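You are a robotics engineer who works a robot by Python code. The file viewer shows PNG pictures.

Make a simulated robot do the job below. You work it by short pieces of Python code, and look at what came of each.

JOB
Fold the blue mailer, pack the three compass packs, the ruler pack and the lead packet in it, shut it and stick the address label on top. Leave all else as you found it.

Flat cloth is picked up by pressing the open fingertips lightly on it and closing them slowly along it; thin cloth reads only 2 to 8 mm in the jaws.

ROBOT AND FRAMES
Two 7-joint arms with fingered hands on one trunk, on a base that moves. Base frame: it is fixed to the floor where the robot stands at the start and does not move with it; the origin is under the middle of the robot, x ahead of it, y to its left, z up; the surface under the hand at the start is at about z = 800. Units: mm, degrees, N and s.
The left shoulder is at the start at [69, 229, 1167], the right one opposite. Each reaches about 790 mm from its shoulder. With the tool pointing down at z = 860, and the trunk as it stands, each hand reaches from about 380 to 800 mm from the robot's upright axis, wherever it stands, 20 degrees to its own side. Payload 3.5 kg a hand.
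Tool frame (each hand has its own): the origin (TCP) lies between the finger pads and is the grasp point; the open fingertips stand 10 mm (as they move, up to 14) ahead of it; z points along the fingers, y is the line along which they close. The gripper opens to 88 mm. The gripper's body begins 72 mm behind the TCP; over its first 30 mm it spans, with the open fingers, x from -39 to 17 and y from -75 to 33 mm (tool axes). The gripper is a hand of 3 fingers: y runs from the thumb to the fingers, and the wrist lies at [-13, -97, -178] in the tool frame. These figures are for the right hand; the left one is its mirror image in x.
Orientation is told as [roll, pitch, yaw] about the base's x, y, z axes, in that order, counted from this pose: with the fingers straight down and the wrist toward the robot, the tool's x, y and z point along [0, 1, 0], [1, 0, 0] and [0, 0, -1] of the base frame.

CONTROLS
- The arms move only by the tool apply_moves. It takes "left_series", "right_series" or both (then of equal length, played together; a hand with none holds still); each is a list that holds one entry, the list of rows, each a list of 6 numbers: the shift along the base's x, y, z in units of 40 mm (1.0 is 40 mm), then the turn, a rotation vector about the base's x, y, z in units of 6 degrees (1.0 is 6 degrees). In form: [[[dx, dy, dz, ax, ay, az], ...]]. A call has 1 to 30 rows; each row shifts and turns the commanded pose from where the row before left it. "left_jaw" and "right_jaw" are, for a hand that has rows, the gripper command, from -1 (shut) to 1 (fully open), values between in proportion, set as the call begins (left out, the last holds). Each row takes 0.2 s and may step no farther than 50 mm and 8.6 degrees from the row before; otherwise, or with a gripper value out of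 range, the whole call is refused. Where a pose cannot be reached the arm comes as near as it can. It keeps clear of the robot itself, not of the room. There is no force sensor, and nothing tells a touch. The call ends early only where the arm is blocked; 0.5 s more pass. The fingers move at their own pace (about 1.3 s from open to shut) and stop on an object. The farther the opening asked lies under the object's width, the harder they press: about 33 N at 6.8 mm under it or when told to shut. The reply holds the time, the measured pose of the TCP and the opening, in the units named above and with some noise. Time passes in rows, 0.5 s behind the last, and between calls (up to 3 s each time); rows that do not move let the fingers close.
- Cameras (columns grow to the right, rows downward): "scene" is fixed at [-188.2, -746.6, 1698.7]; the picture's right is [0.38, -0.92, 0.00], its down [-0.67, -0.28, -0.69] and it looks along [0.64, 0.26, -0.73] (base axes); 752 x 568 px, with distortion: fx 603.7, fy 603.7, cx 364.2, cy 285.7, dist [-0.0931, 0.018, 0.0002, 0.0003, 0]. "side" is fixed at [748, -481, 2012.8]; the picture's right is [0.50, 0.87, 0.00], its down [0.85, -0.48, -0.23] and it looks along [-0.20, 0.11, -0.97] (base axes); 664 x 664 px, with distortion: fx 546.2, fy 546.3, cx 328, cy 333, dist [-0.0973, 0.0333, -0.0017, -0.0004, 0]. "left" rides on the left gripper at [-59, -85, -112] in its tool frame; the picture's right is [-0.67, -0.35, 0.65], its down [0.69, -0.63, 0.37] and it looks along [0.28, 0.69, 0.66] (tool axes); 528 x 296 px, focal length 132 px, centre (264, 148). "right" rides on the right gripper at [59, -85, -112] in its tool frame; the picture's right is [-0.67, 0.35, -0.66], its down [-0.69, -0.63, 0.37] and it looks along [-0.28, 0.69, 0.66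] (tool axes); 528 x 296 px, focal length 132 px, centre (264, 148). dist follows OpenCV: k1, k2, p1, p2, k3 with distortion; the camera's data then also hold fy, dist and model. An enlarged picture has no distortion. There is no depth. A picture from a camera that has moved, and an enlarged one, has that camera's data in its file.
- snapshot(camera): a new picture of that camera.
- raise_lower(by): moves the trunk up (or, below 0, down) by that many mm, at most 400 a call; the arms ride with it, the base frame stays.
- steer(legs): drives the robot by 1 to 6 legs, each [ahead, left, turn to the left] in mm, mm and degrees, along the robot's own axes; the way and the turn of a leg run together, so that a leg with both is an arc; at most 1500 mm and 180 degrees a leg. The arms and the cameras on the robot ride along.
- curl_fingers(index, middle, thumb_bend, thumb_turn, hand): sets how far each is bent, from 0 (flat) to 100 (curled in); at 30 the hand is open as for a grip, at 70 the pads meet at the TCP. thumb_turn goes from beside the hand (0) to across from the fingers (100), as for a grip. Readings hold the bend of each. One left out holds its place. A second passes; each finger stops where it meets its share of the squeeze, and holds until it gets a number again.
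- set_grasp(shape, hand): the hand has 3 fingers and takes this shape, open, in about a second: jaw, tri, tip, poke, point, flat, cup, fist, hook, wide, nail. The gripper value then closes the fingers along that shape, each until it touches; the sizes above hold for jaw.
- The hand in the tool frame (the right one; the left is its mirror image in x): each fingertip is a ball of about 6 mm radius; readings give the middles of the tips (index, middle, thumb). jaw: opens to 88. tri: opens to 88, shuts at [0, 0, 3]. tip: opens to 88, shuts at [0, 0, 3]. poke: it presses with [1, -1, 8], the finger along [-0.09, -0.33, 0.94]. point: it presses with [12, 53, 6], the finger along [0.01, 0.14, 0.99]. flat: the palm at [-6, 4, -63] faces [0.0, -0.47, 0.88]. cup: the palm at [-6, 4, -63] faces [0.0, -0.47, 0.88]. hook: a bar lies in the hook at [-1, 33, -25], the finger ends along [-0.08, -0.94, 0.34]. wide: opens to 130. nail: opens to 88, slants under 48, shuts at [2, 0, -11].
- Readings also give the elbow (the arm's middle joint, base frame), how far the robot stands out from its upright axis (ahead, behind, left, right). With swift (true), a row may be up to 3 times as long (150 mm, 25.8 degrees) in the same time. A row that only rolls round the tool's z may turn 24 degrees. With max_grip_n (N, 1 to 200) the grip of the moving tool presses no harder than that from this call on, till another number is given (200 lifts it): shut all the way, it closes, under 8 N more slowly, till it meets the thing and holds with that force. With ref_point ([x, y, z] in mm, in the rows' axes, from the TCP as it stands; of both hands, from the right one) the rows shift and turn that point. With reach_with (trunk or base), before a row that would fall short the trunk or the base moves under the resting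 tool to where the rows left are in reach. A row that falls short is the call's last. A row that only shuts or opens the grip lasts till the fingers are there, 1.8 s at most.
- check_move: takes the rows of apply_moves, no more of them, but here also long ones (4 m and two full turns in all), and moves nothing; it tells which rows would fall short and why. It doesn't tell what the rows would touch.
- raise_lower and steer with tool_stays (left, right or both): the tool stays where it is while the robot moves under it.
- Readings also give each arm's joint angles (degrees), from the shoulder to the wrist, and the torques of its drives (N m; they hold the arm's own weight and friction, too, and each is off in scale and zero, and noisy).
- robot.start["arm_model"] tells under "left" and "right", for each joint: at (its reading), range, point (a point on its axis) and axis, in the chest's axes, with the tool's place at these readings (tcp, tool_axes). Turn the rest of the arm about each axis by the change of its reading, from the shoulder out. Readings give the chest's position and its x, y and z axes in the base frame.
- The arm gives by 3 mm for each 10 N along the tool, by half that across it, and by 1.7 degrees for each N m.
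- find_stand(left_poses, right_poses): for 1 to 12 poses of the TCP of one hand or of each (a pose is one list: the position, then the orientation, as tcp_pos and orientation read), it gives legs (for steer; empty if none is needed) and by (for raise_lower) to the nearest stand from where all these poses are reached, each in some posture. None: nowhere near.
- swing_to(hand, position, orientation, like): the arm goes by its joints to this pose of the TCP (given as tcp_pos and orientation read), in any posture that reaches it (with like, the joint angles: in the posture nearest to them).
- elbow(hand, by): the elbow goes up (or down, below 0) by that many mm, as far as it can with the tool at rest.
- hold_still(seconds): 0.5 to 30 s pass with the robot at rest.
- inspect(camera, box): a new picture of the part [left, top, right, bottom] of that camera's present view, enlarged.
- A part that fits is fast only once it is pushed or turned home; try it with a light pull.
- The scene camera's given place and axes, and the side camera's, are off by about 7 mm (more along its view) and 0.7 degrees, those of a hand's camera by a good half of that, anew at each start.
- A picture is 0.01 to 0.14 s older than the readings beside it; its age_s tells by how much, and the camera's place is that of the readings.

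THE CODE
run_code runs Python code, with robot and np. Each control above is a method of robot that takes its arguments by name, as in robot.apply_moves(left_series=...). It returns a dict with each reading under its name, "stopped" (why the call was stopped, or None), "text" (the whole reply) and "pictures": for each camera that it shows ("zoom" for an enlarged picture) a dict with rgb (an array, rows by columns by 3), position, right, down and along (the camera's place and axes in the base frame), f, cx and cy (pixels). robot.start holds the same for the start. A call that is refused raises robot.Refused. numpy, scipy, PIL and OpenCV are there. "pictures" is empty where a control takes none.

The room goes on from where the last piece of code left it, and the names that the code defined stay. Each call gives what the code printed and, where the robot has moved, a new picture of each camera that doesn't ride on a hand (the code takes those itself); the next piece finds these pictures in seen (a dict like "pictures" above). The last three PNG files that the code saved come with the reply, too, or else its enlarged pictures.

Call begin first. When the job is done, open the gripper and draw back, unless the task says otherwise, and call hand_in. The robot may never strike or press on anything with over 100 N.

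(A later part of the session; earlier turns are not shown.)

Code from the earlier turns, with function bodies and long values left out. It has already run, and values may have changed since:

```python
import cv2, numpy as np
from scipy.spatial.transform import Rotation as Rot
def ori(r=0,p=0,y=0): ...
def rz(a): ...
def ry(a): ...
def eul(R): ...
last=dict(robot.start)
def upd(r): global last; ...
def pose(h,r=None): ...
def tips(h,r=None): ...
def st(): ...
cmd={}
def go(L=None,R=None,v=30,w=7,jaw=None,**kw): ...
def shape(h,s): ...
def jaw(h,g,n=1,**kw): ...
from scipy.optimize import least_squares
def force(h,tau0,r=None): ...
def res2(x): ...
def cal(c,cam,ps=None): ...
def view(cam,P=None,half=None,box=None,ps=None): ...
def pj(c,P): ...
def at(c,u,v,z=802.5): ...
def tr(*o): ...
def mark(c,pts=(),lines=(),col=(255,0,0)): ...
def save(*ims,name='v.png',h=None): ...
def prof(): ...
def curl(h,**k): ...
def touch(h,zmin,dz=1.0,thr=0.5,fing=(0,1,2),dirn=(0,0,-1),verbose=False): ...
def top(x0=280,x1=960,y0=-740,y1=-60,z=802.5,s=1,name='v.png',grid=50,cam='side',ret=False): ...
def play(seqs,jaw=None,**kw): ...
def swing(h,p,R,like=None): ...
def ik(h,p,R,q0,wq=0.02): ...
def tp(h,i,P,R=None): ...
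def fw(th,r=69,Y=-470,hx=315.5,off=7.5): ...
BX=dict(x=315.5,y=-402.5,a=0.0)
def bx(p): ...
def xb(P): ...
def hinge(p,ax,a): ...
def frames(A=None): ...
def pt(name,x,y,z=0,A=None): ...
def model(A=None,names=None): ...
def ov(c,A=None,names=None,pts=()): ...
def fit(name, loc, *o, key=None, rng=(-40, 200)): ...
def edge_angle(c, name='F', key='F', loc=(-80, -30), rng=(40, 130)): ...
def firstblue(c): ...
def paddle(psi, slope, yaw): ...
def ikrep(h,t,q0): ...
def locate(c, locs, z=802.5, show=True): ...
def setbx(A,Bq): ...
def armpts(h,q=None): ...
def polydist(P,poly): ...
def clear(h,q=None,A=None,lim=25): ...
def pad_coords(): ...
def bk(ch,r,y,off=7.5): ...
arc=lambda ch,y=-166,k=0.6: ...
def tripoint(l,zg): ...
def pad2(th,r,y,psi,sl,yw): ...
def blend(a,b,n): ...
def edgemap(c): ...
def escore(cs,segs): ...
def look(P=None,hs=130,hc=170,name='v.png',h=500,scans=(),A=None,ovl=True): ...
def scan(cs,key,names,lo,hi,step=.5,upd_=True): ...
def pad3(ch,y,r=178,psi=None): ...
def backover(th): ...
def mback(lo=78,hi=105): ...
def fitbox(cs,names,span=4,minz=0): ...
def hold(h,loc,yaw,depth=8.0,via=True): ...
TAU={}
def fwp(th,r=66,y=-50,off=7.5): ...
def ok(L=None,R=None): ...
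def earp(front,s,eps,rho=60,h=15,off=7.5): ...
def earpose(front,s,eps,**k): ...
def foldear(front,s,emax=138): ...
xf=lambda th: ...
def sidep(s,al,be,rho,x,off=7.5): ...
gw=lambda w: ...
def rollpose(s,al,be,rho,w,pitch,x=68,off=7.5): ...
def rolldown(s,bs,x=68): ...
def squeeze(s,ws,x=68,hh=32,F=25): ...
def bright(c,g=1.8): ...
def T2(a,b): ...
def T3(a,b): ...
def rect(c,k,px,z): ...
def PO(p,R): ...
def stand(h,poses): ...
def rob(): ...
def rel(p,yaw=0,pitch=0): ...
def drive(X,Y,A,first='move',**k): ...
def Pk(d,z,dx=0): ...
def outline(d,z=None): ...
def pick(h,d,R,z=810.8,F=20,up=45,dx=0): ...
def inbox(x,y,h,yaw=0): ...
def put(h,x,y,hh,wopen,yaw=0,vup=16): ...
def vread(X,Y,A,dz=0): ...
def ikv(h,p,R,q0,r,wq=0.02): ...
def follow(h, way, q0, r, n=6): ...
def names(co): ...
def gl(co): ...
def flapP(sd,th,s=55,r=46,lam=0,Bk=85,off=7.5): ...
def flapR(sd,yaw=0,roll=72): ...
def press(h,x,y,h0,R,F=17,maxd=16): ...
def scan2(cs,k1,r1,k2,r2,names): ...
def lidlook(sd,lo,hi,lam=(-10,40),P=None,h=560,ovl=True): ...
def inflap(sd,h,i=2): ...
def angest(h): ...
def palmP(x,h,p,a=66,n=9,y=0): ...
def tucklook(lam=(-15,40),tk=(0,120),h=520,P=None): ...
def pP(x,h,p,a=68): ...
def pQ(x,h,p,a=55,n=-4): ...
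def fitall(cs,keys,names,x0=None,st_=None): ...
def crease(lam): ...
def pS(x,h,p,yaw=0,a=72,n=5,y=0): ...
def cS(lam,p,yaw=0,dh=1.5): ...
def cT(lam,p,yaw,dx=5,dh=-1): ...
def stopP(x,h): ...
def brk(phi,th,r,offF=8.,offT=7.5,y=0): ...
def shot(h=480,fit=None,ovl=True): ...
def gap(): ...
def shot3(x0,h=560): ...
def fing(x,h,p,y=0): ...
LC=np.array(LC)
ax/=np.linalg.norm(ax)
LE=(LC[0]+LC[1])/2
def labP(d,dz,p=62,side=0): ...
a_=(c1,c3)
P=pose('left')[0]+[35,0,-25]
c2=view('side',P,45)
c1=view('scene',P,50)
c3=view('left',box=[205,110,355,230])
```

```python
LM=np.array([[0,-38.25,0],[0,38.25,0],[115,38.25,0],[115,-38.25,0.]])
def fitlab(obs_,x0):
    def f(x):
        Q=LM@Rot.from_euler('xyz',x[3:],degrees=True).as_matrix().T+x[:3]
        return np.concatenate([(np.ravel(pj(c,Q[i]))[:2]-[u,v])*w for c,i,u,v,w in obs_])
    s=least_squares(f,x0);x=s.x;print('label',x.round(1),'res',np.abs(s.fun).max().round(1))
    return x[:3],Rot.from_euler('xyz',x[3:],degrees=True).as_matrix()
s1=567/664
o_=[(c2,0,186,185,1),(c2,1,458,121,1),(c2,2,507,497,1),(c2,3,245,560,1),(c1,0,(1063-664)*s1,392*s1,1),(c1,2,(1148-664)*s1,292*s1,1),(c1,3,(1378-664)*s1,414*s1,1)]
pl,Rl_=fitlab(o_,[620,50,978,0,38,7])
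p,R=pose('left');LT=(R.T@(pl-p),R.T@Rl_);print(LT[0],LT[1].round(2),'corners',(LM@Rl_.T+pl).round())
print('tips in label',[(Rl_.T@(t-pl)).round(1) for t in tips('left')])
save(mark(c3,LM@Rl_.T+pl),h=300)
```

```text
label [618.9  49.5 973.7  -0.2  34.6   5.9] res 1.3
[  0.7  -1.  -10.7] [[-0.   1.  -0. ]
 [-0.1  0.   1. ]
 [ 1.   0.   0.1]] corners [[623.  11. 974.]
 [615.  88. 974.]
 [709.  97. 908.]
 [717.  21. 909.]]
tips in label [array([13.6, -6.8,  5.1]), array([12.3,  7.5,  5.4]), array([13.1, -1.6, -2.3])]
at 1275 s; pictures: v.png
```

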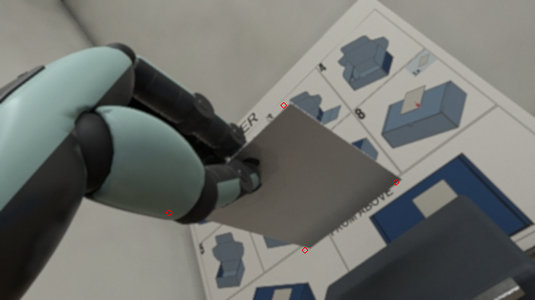

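```python
shape('right','point')
def labpose(al,dh=0,dx=0,dy=0,dyaw=0):
    Rl=rz(BX['a']+dyaw)@ry(al);pl=bx([134+dx,-20+dy,81.8+dh])-Rl@[115,0,0]
    R=Rl@LT[1].T;return (pl-R@LT[0],R)
way=[(np.array([560,0,990.]),cmd['left'][1]),(np.array([490,-250,990.]),ori(0,-66,0)),labpose(25,50),labpose(25,12)]
q=follow('left',[cmd['left']]+way+[labpose(22,0)],last['left_joint angles'],last);clear('left',q,lim=40)
if ok(way+[labpose(22,0),(labpose(22,0)[0]+[-50,0,0],labpose(22,0)[1])]):
    go(way[:3],v=18,w=4);go(way[3:],v=8);st()
P=bx([80,-20,110]);c2=view('side',P,62);c1=view('scene',P,85)
p,R=pose('left');Q=LM@(R@LT[1]).T+p+R@LT[0]
save(mark(c2,Q),mark(c1,Q),h=664)
```

```text
e0.0 [ 37.  67. -43. 118. -16. -72. 120.] elb [ 163.  194. 1020.] wr [411.  -7. 997.]
  e0.0 [ 46.  30. -58. 120. -24. -95. 105.] elb [231.  38. 916.] wr [ 342. -237.  986.]
  e0.0 [  52.    1.  -68.   94.  -36. -103.  111.] elb [ 235. -118.  904.] wr [ 307. -402.  962.]
  e0.0 [  50.    1.  -70.   88.  -39. -102.  116.] elb [ 224. -116.  895.] wr [ 307. -402.  924.]
  e0.0 [  49.    0.  -72.   84.  -43. -103.  122.] elb [ 219. -117.  891.] wr [ 306. -402.  899.]
left clear []
left [ 456.3 -416.2  940.9] [  0.1 -71.3  -1. ] w 0.1 jaw J [50.3, 1.8, -70.5, 90.0, -38.0, -102.5, 116.2] elb [ 228.1 -110.8  894.1]
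right [ 430.8 -639.8  997.3] [ 0.1 -0.2 49.9] w 80.6 point J [43.3, 95.3, -27.4, 108.4, 132.1, -67.9, -7.7] elb [ 106.5 -826.4 1162.6]
robot [ -39.7 -297.9] -0.5 trunk [-205.0, 250.0] t 1285.0
at 1285 s; pictures: scene, side, v.png
```

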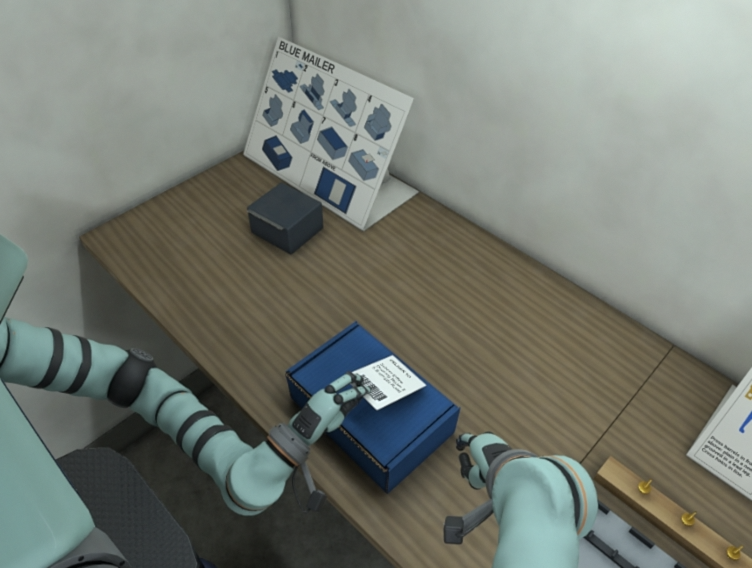

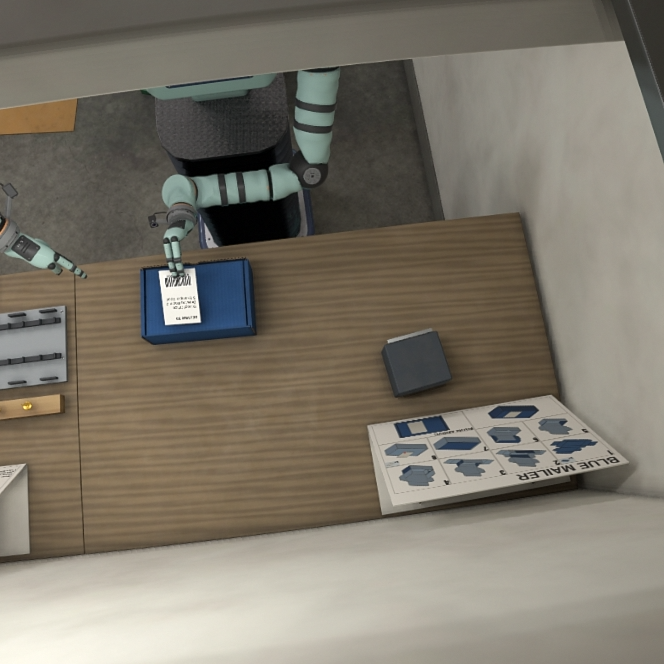

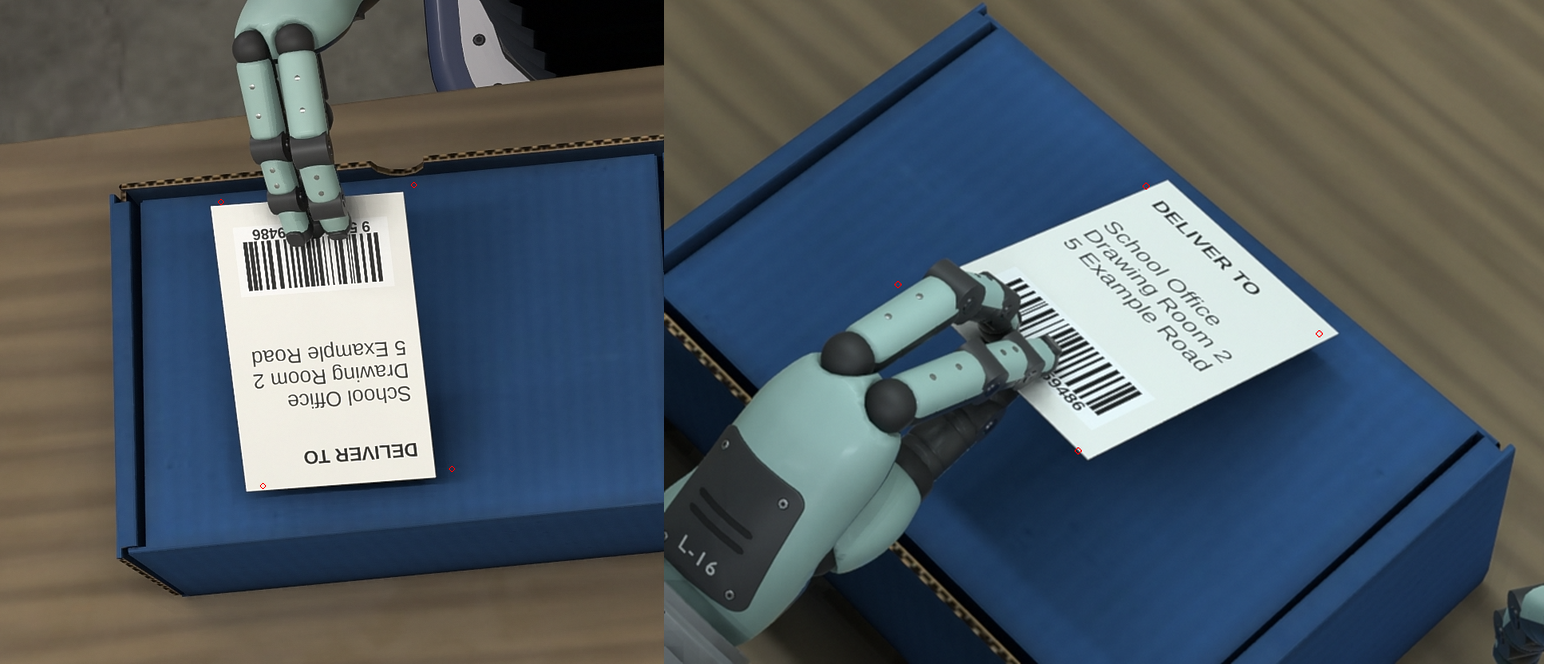

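```python
o_=[(c2,0,210,206,1),(c2,1,403,192,1),(c2,2,436,478,1),(c2,3,246,491,1),(c1,0,(1088-664)*s1,459*s1,1),(c1,2,(1169-664)*s1,181*s1,1),(c1,3,(1339-664)*s1,334*s1,1)]
pl,Rl_=fitlab(o_,[*bx([30,-20,140]),0,25,-2]);print([xb(q).round(1) for q in LM@Rl_.T+pl])
print('tips in label',[(Rl_.T@(t-pl)).round(1) for t in tips('left')],(cmd['left'][0]-pose('left')[0]))
print('lid BR',xb(tr((c2,146,547),(c1,(1486-664)*s1,436*s1))[0]),'wall BR',xb(tr((c2,117,557),(c1,(1515-664)*s1,447*s1))[0]))
print([xb(at(c2,u,v,801.5+hh)).round(1) for u,v,hh in ((141,201,78),(657,154,78),(110,196,82),(397,165,80))],xb(at(c1,(1000-664)*s1,27*s1,801.5+82)))
p,R=cmd['left'];LT=(R.T@(pl-p),R.T@Rl_)
save(c1,h=200)
```

```text
label [ 447.3 -419.4  943.6    1.1   22.9   -3.2] res 1.4
[array([ 32.1, -61.4, 141.4]), array([ 34. ,  15.1, 142.7]), array([139.9,  13.1,  98. ]), array([138. , -63.4,  96.6])]
tips in label [array([12. , -1.9,  3.5]), array([10.5, 12.5,  3.8]), array([12.2,  2.3, -5.4])] [-1.7 -0.7  0.5]
lid BR [ 153.  -110.9   78.2] wall BR [ 156.  -121.    80.6]
[array([   2.7, -109.2,   78. ]), array([  2.5, 107.7,  78. ]), array([   0.8, -120.8,   82. ]), array([-2.3, -1.2, 80. ])] [151.9 105.9  82. ]
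at 1285 s; pictures: v.png
```

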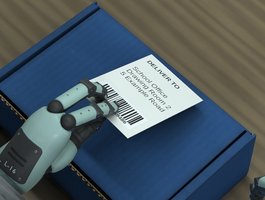

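```python
go([labpose(23,8,0,-1.2)],v=3,w=1.5);go([labpose(23,-1.5,0,-1.2)],v=2.5)
P=bx([80,-20,100]);c2=view('side',P,62);c1=view('scene',P,85);c3=view('left',box=[205,110,365,250])
TG=[bx([x,y-21.2,80.5]) for x,y in ((19,-38.25),(19,38.25),(134,38.25),(134,-38.25))]
save(mark(c2,TG),mark(c1,TG),h=664);save(c3,name='b.png',h=400);print([xb(t).round(1) for t in tips('left')])
```

```text
[array([ 40.1, -22.2, 124.3]), array([ 38.9,  -7.7, 125.3]), array([ 36.8, -17.9, 116.2])]
at 1287 s; pictures: scene, side, v.png, b.png
```

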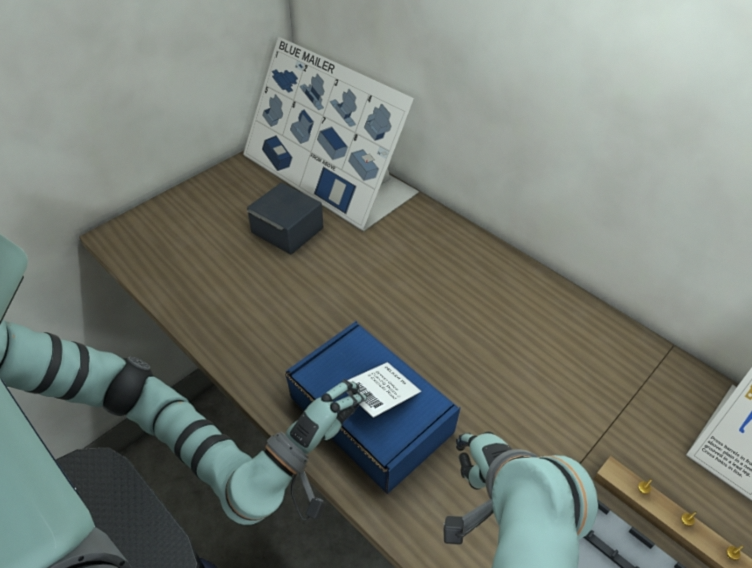

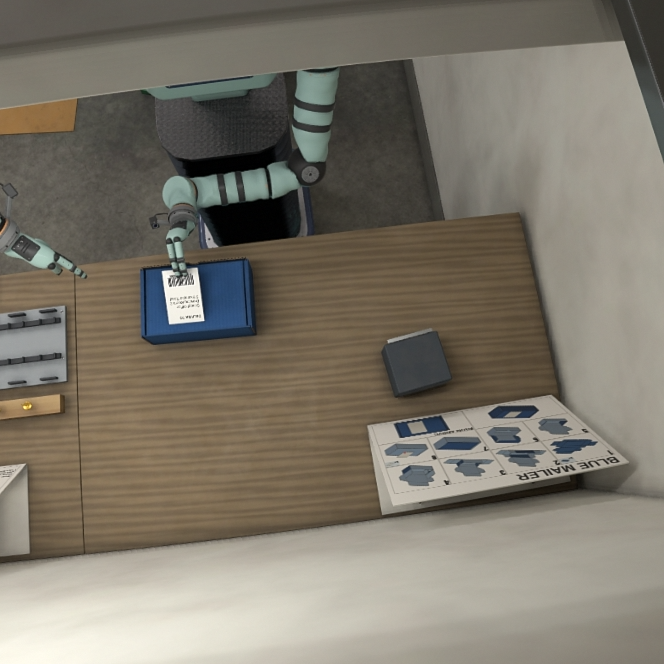

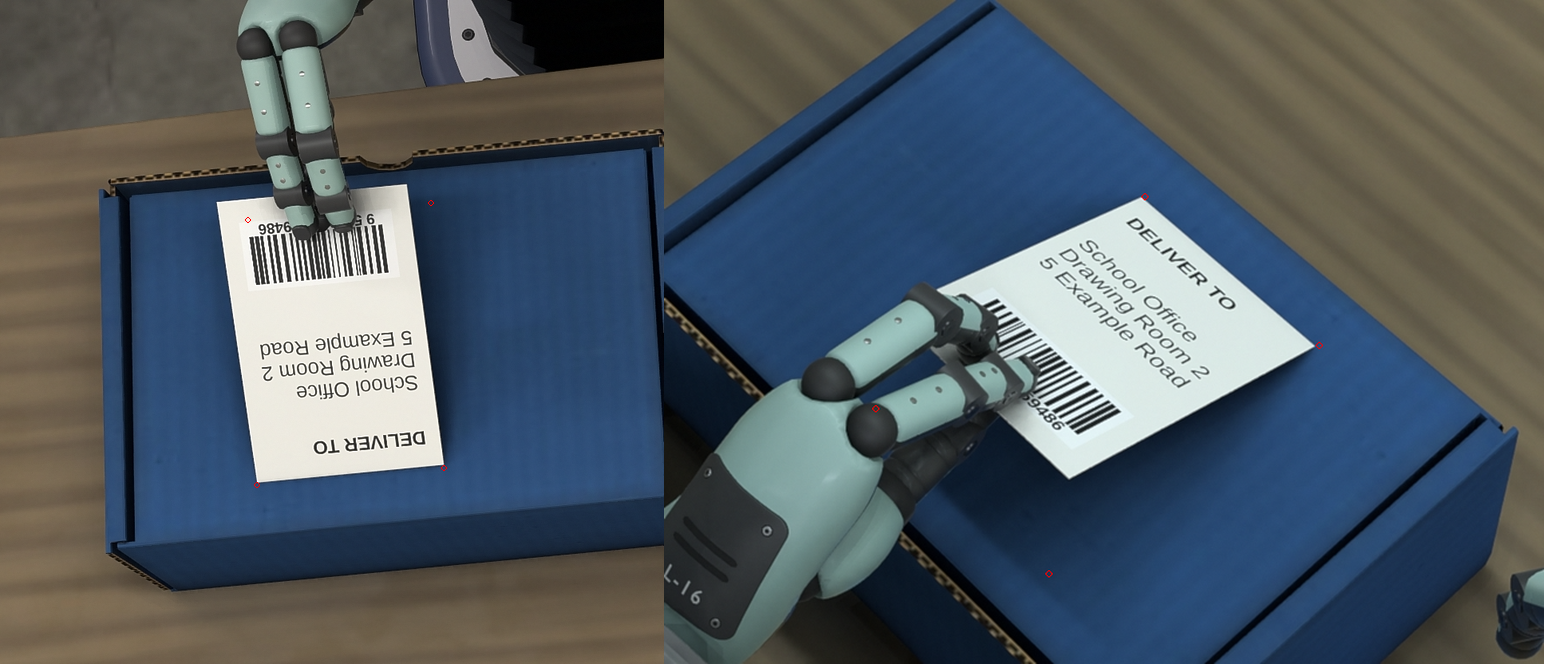

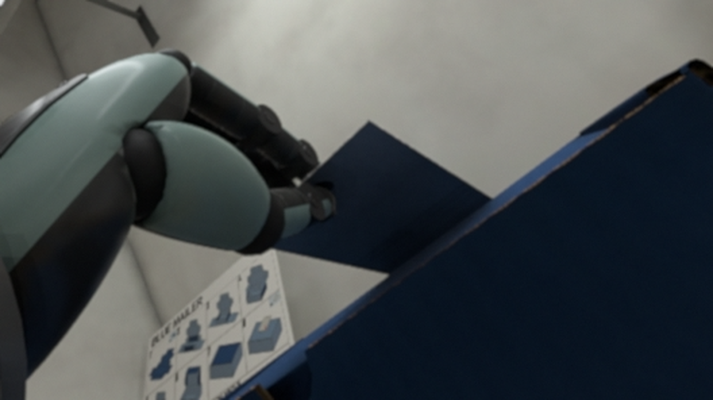

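```python
RP=ori(0,0,BX['a']+85)
way=[tp('right',0,bx([100,-130,170]),ori(0,0,70)),tp('right',0,bx([128,-21,140]),RP),tp('right',0,bx([128,-21,102]),RP)]
q=follow('right',[cmd['right']]+way,last['right_joint angles'],last)
if ok(None,way+[tp('right',0,bx([128,-21,84]),RP)]):
    go(None,way,v=18);go(None,[tp('right',0,bx([128,-21,96]),RP)],v=3);e=bx([128,-21,96])-tips('right')[0];print(e);TAU['right']=np.array(last['right_joint torques'])
    go(None,[cmd['right'][0]+[e[0]*.7,e[1]*.7,-10+np.clip(e[2],-2,2)*.7]],v=2);print(xb(tips('right')[0]),force('right',TAU['right']));st()
c2=view('side',P,62);c1=view('scene',P,85);c3=view('right',box=[170,90,350,240])
save(mark(c2,TG),mark(c1,TG),mark(c3,TG),h=480)
```

```text
e0.0 [ 62.  70. -37.  87. 133. -89. -18.] elb [ 217. -778. 1096.] wr [ 492. -646. 1106.]
  e0.0 [ 72.  49. -44.  72. 129. -93. -24.] elb [ 291. -694. 1072.] wr [ 551. -539. 1076.]
  e0.0 [ 69.  48. -44.  71. 126. -90. -28.] elb [ 287. -691. 1052.] wr [ 551. -539. 1038.]
[-0.7  2.1 -0.7]
[128.5 -21.9  87. ] [-1.9 -0.8  3.2]
left [ 450.9 -412.8  924.8] [ -1.7 -71.2   2.1] w 0.1 jaw J [47.9, 0.5, -71.0, 87.7, -40.1, -103.7, 118.4] elb [ 216.  -115.5  884.7]
right [ 546.5 -475.2  888.9] [ 0.   0.  82.8] w 80.6 point J [66.8, 46.8, -42.7, 71.5, 123.9, -89.4, -28.4] elb [ 283.7 -690.8 1041.1]
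robot [ -39.7 -297.9] -0.5 trunk [-205.0, 250.0] t 1293.5
at 1294 s; pictures: scene, side, v.png
```

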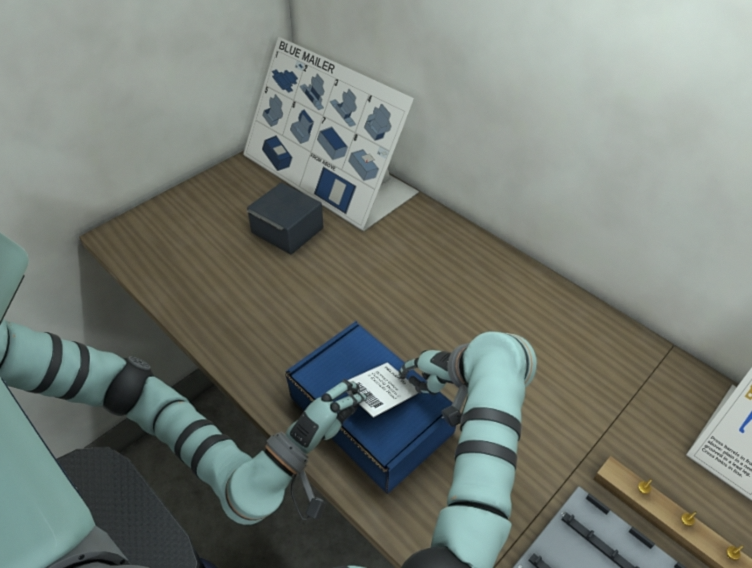

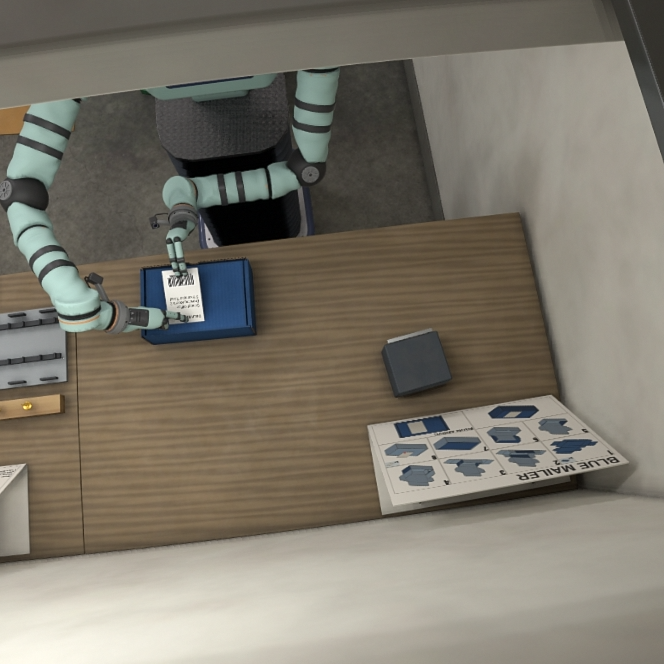

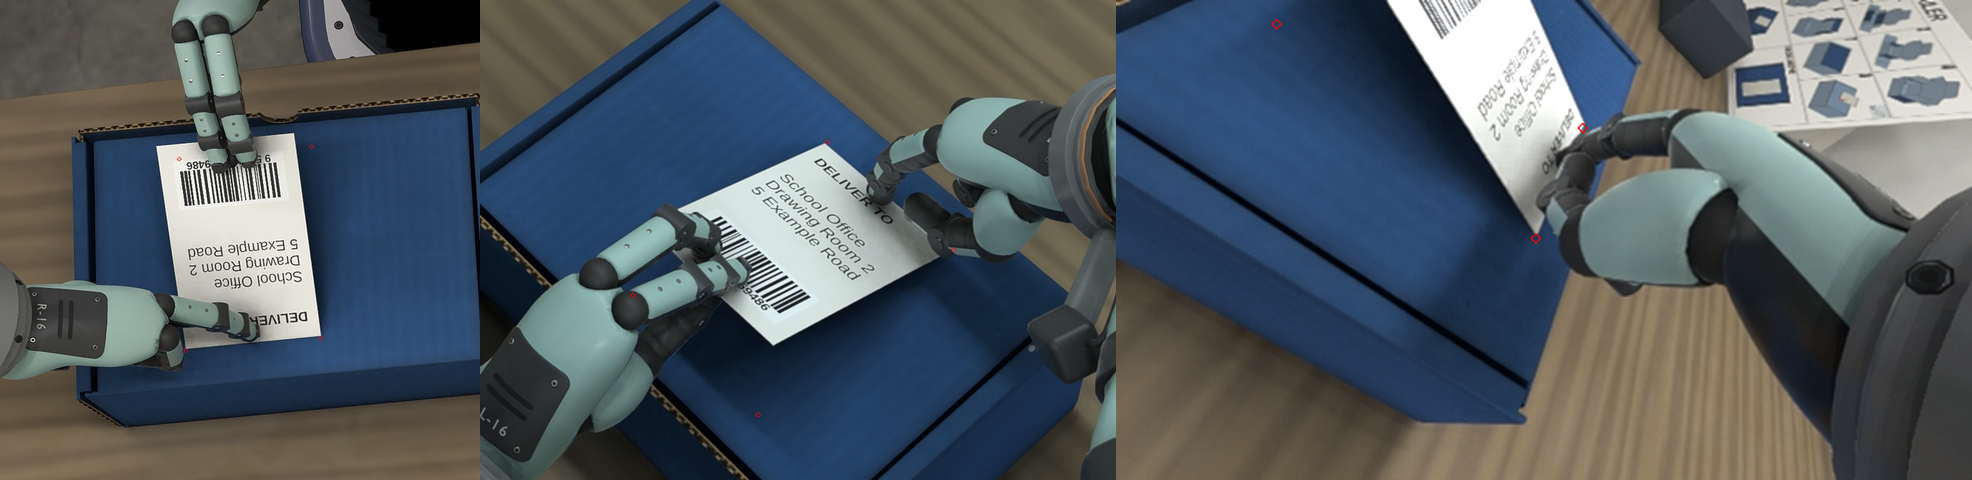

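```python
go(None,[cmd['right'][0]+[0,0,-1.5]],v=2)
jaw('left',gw(12),n=3);print(last['left_fingertips'],[xb(t).round(1) for t in tips('left')])
def thP(x,h,p): return tp('left',2,bx([x,-19,h]),rz(BX['a'])@ori(0,-p,0))
way=[thP(32,105,63),thP(28,95.5,55)]
if ok(way+[thP(-15,97,55)]):
    go(way,v=3,w=2.5);print([xb(t).round(1) for t in tips('left')])
    a1=view('scene',P,85);a2=view('left',box=[205,110,365,250])
    go([thP(8,95.5,55),thP(-18,99,55)],v=3.5)
c2=view('side',P,62);c1=view('scene',P,85);c3=view('right',box=[140,50,350,240])
save(a1,a2,h=420,name='a.png');save(mark(c2,TG),mark(c1,TG),mark(c3,TG),h=480)
```

```text
[[-5.8, 12.1, 2.5], [9.6, 12.1, 2.5], [0.1, -14.6, 2.2]] [array([ 43. , -21.8, 134. ]), array([ 42.3,  -6.4, 133.9]), array([ 33.9, -16.6, 108.8])]
[array([ 45.7, -23.9, 114.5]), array([ 45.7,  -8.5, 114.5]), array([ 30.9, -17.8,  93.3])]
at 1301 s; pictures: scene, side, a.png, v.png
```

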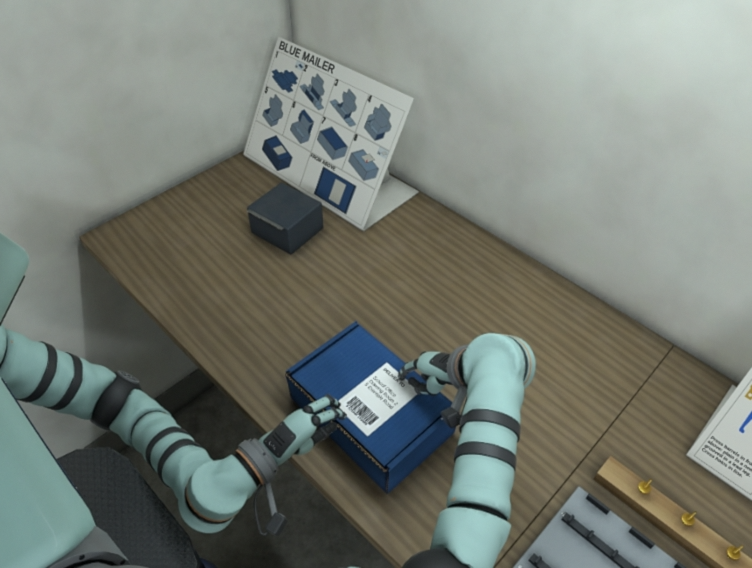

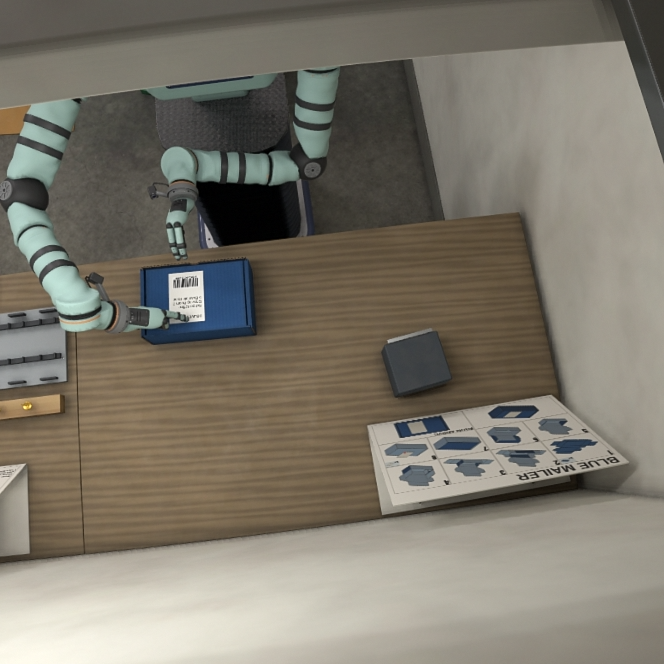

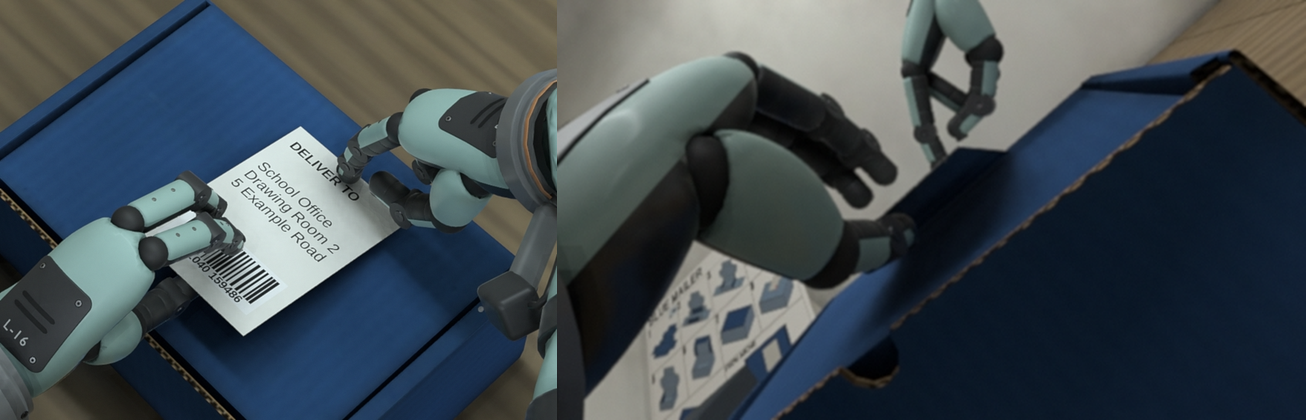

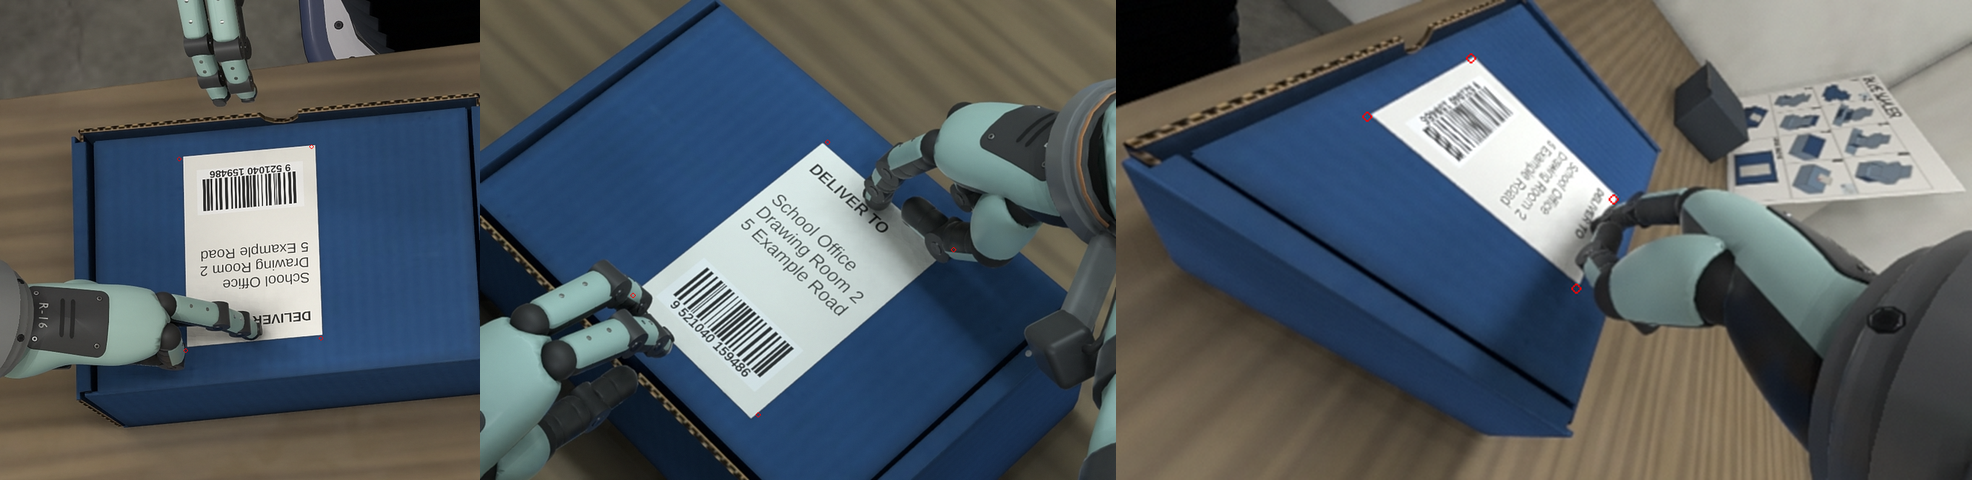

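```python
Lw=[thP(-30,130,45),(bx([-20,230,190]),ori(0,-15,-20))]
if ok(Lw): go(Lw,v=22)
go(None,[cmd['right'][0]+[0,0,-3]],v=2);print(xb(tips('right')[0]),force('right',TAU['right']))
go(None,[cmd['right'][0]+[0,0,20]],v=6)
FI=np.array(last['right_fingertips'][0])
def ip(x,y,h): return (bx([x,y,h])-RP@FI,RP)
def dab(x,y,depth=6.5):
    hs=81.3-(153-x)*0.04+6
    go(None,[ip(x,y,hs+12),ip(x,y,hs+4)],v=14);TAU['right']=np.array(last['right_joint torques']);e=xb(tips('right')[0])[2]-(hs+4)
    go(None,[ip(x,y,hs-depth-np.clip(e,-2,2)*.5)],v=2.5);play({'right':[cmd['right']]*2})
    print((x,y),xb(tips('right')[0]).round(1),force('right',TAU['right']).round(1))
    go(None,[ip(x,y,hs+12)],v=7)
dab(76,-21,8)
c1=view('scene',P,85);c3=view('right',box=[110,30,350,240]);save(mark(c1,TG),mark(c3,TG),h=480)
```

```text
[127.6 -20.6  83.9] [-0.2 -0.7  3.2]
(76, -21) [ 76.4 -21.1  82.8] [-0.5 -2.7 10. ]
at 1312 s; pictures: scene, side, v.png
```

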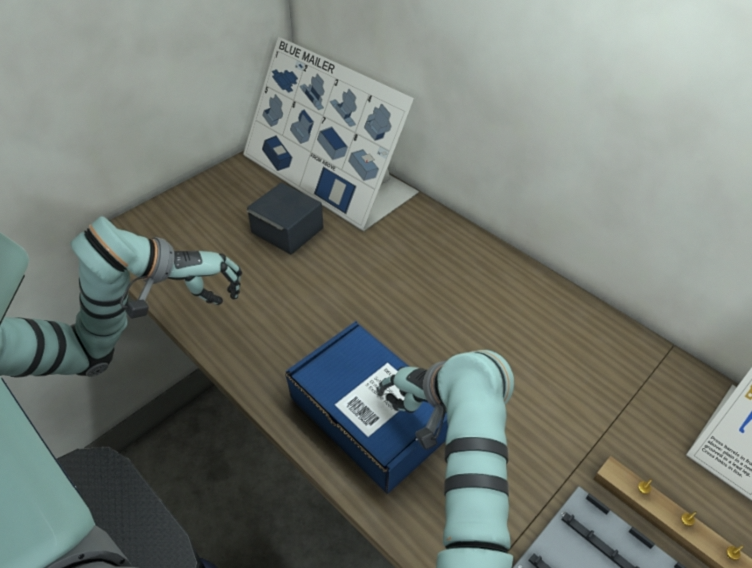

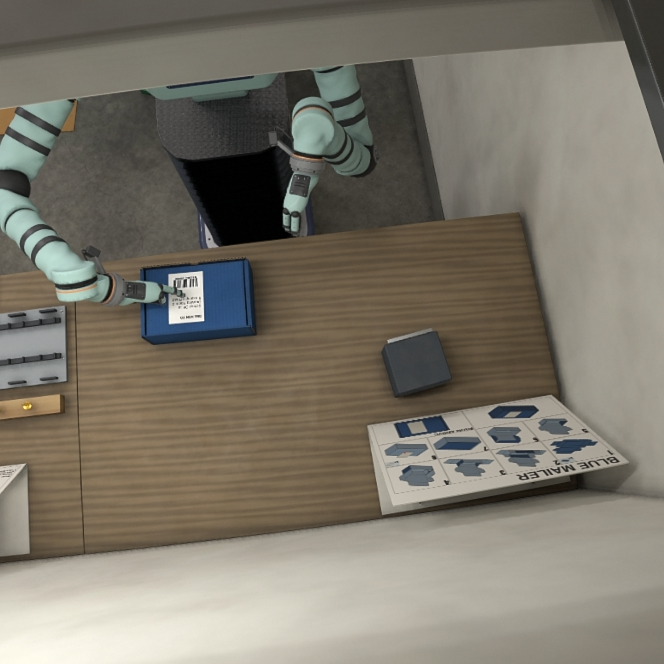

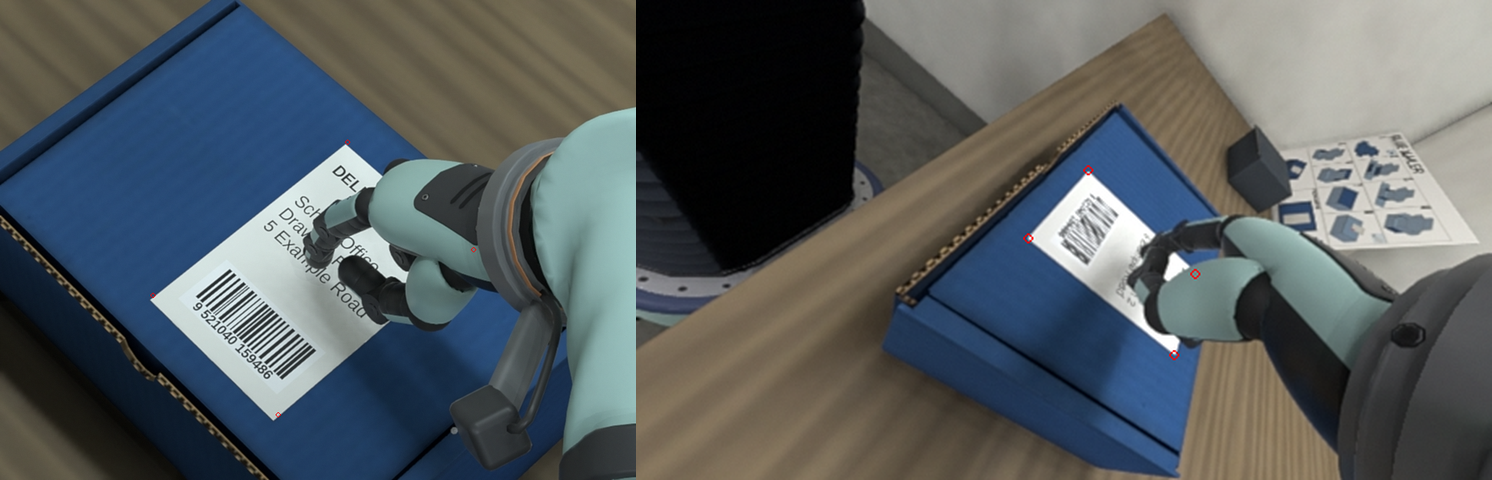

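```python
for x,y in ((30,-49),(30,-21),(30,7),(76,7),(122,7),(122,-21),(122,-49),(76,-49)): dab(x,y,7.5)
go(None,[ip(76,-21,130),ip(76,-150,150)],v=20)
P=bx([76,-10,80]);c2=view('side',P,62);c1=view('scene',P,90);A1=(c2,c1)
save(mark(c2,TG),mark(c1,TG),h=664)
```

```text
(30, -49) [ 30.3 -48.4  80.1] [4.3 0.7 7.9]
(30, -21) [ 29.8 -20.9  79.4] [ 1.7 -1.   8.9]
(30, 7) [29.9  6.3 80.3] [ 0.7 -2.   9.1]
(76, 7) [76.1  5.7 83.7] [-1.3 -2.2  8.3]
(122, 7) [122.5   7.2  83.6] [-0.7 -2.8  7.4]
(122, -21) [122.2 -22.   83.8] [ 1.5 -0.4  6.8]
(122, -49) [123.  -49.3  83.9] [-1.5 -3.   9. ]
(76, -49) [ 74.9 -50.1  81.6] [ 0.7 -2.7  8.7]
at 1348 s; pictures: scene, side, v.png
```

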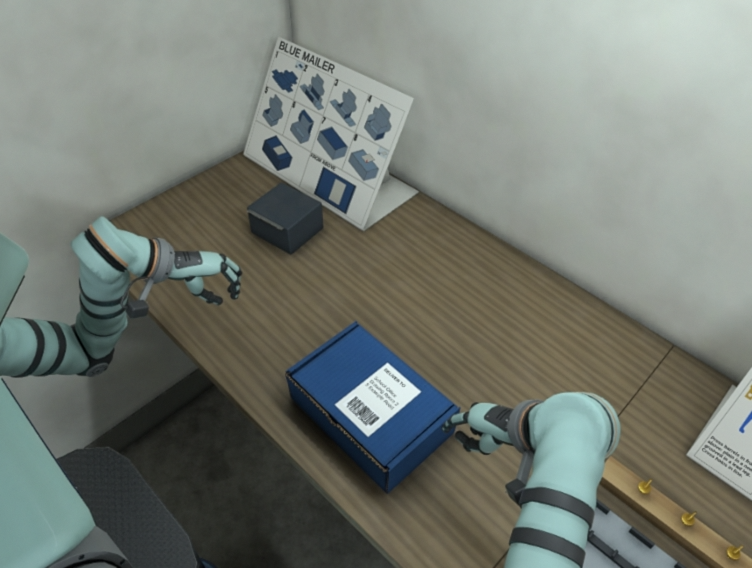

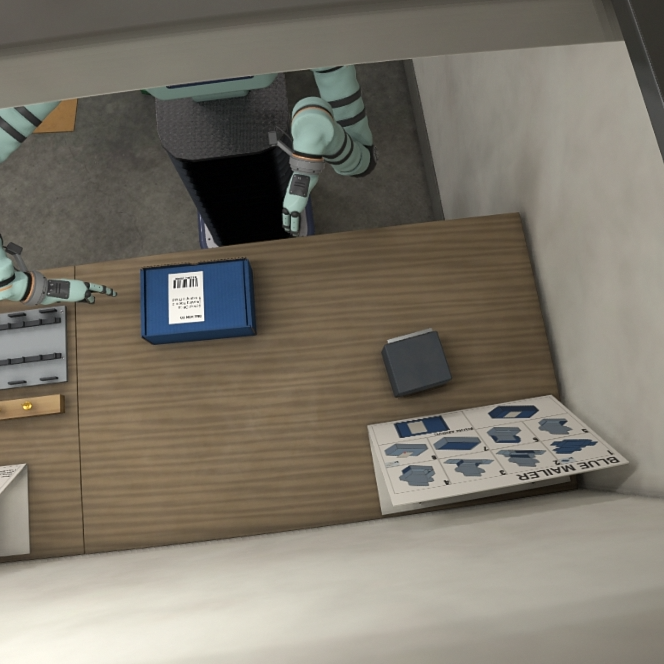

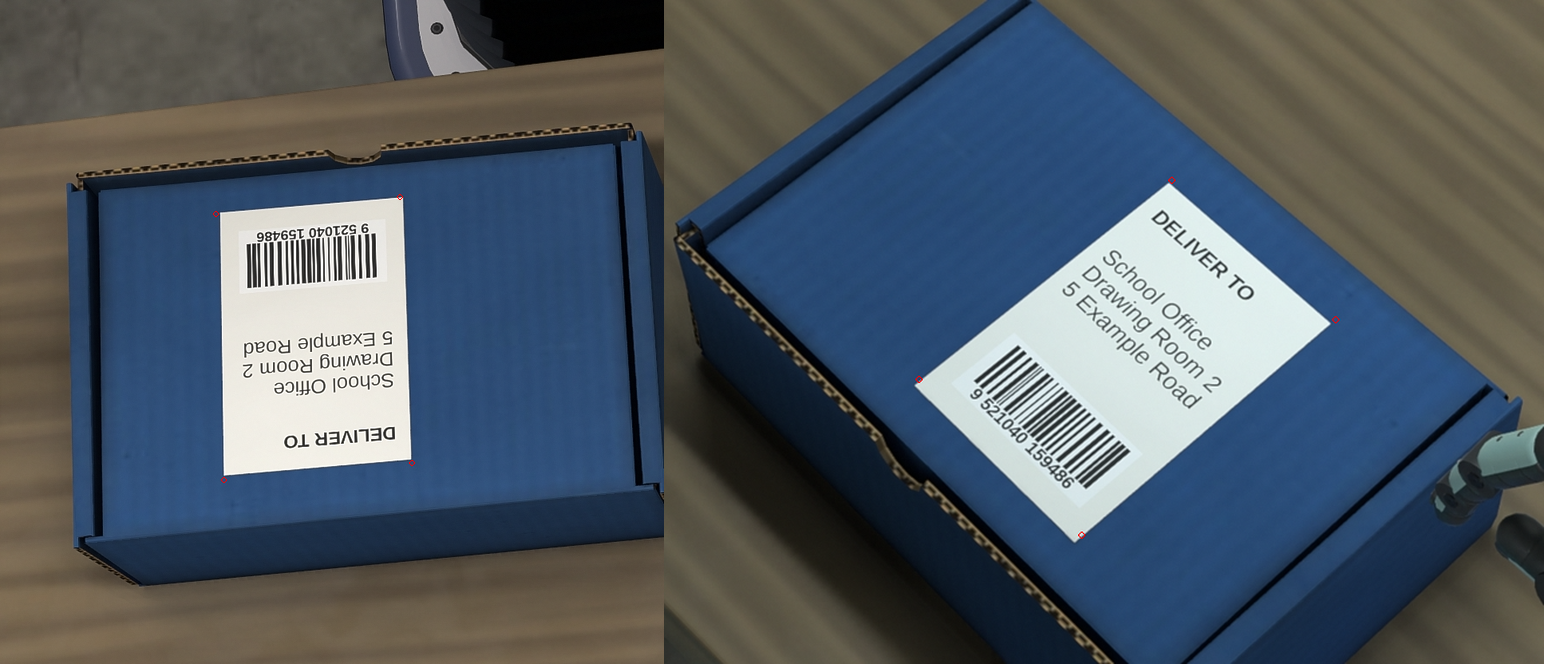

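```python
hs=lambda x:81.3-(153-x)*0.05+5
go(None,[ip(76,-40,130),ip(45,-42,hs(45)+10)],v=20)
go(None,[ip(45,-42,hs(45)-3.5)],v=3)
go(None,[ip(45,0,hs(45)-3.5),ip(110,0,hs(110)-3.5)],v=5);print(xb(tips('right')[0]))
go(None,[ip(110,0,hs(110)+14)],v=7);go(None,[ip(100,-30,135),ip(76,-170,160)],v=20)
c2=view('side',P,62);c1=view('scene',P,90)
dif=[np.abs(a['rgb'].astype(int)-b['rgb']).max(2).clip(0,85).astype(np.uint8)*3 for a,b in zip(A1,(c2,c1))]
save(mark(c2,TG),mark(c1,TG),h=560);save(*[np.dstack([x]*3) for x in dif],name='b.png',h=450)
```

```text
[110.1  -0.2  83.1]
at 1361 s; pictures: scene, side, v.png, b.png
```

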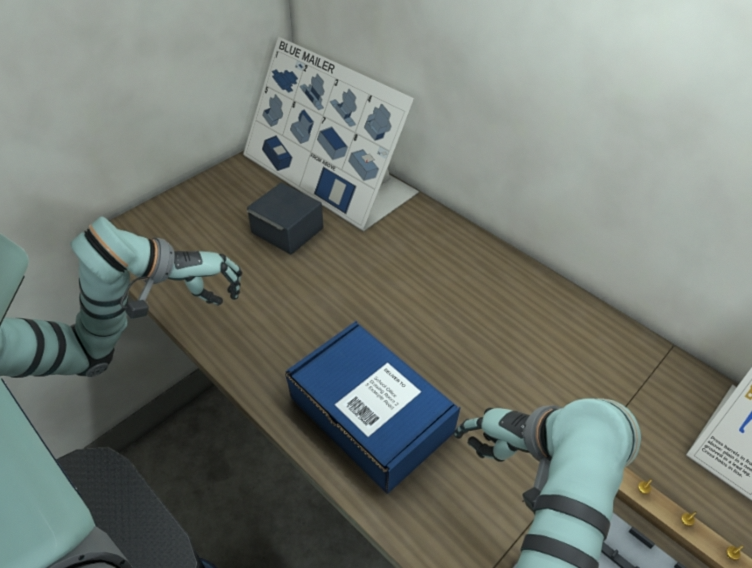

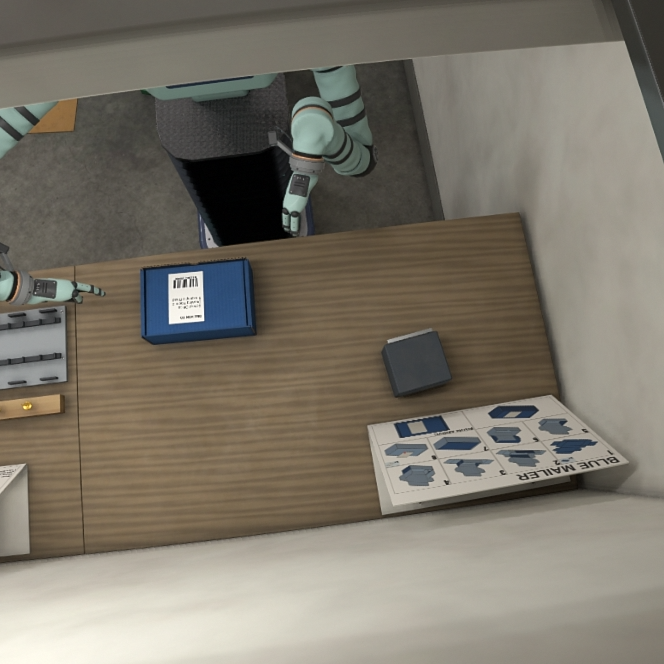

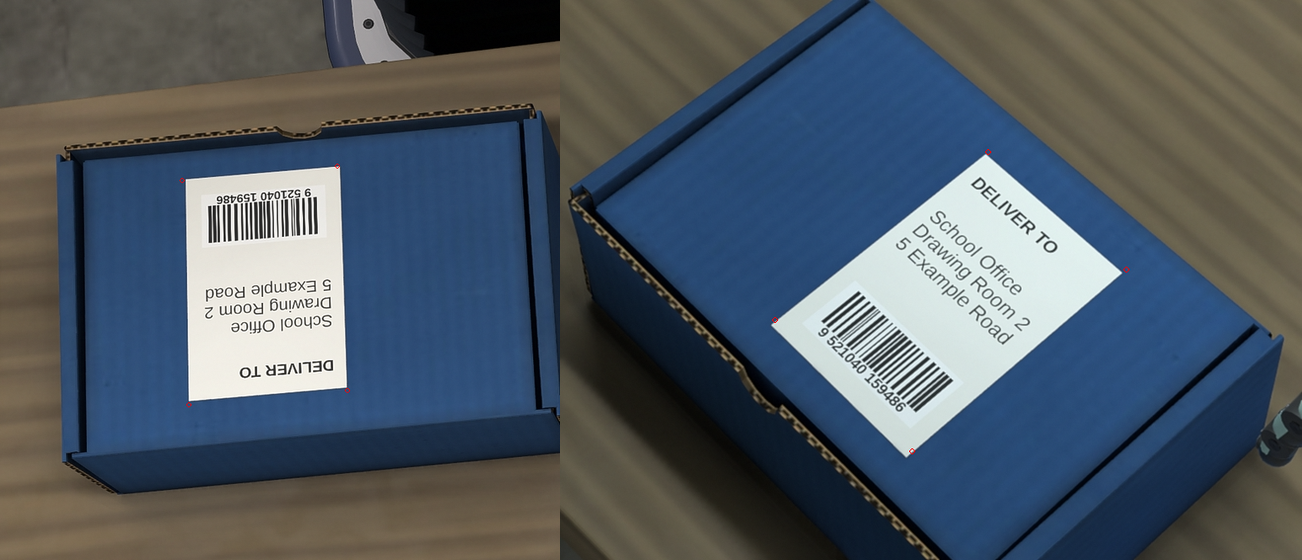

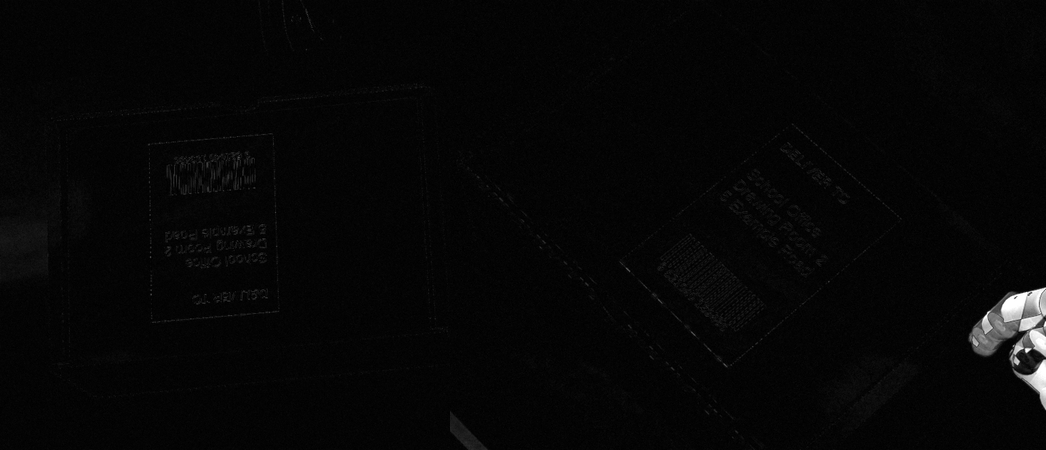

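```python
Rw=[(np.array([400,-660,1030.]),ori(0,0,45))]
if ok(None,Rw): go(None,Rw,v=25)
shape('right','jaw');shape('left','jaw')
play({'left':[cmd['left']]*4,'right':[cmd['right']]*4},{'left':1,'right':1},max_grip_n=200)
drive(-160,-300,-0.5)
upd(robot.hold_still(seconds=25));st()
c2=view('side',P,62);c1=view('scene',P,90)
dif=[np.abs(a['rgb'].astype(int)-b['rgb']).max(2).clip(0,85).astype(np.uint8)*3 for a,b in zip(A1,(c2,c1))]
save(c2,c1,h=560);save(*[np.dstack([x]*3) for x in dif],name='b.png',h=400)
sp=robot.start['pictures'];save(sp['scene']['rgb'],sp['side']['rgb'],name='c.png',h=568)
```

```text
robot [-160.4 -300.4] -0.5
left [ 283.5 -166.   989.4] [  0.  -14.9 -19.9] w 83.3 jaw J [37.8, 17.7, -6.1, 142.5, 79.7, -144.5, 75.9] elb [ 86.1   0.1 881.9]
right [ 280.2 -660.9 1031.8] [-0.1  0.1 45. ] w 87.9 jaw J [32.4, 110.7, -20.2, 112.0, 142.6, -59.9, -12.8] elb [ -58.6 -823.5 1225.5]
robot [-160.4 -300.4] -0.5 trunk [-204.0, 250.0] t 1393.4
at 1393 s; pictures: scene, side, v.png, b.png, c.png
```

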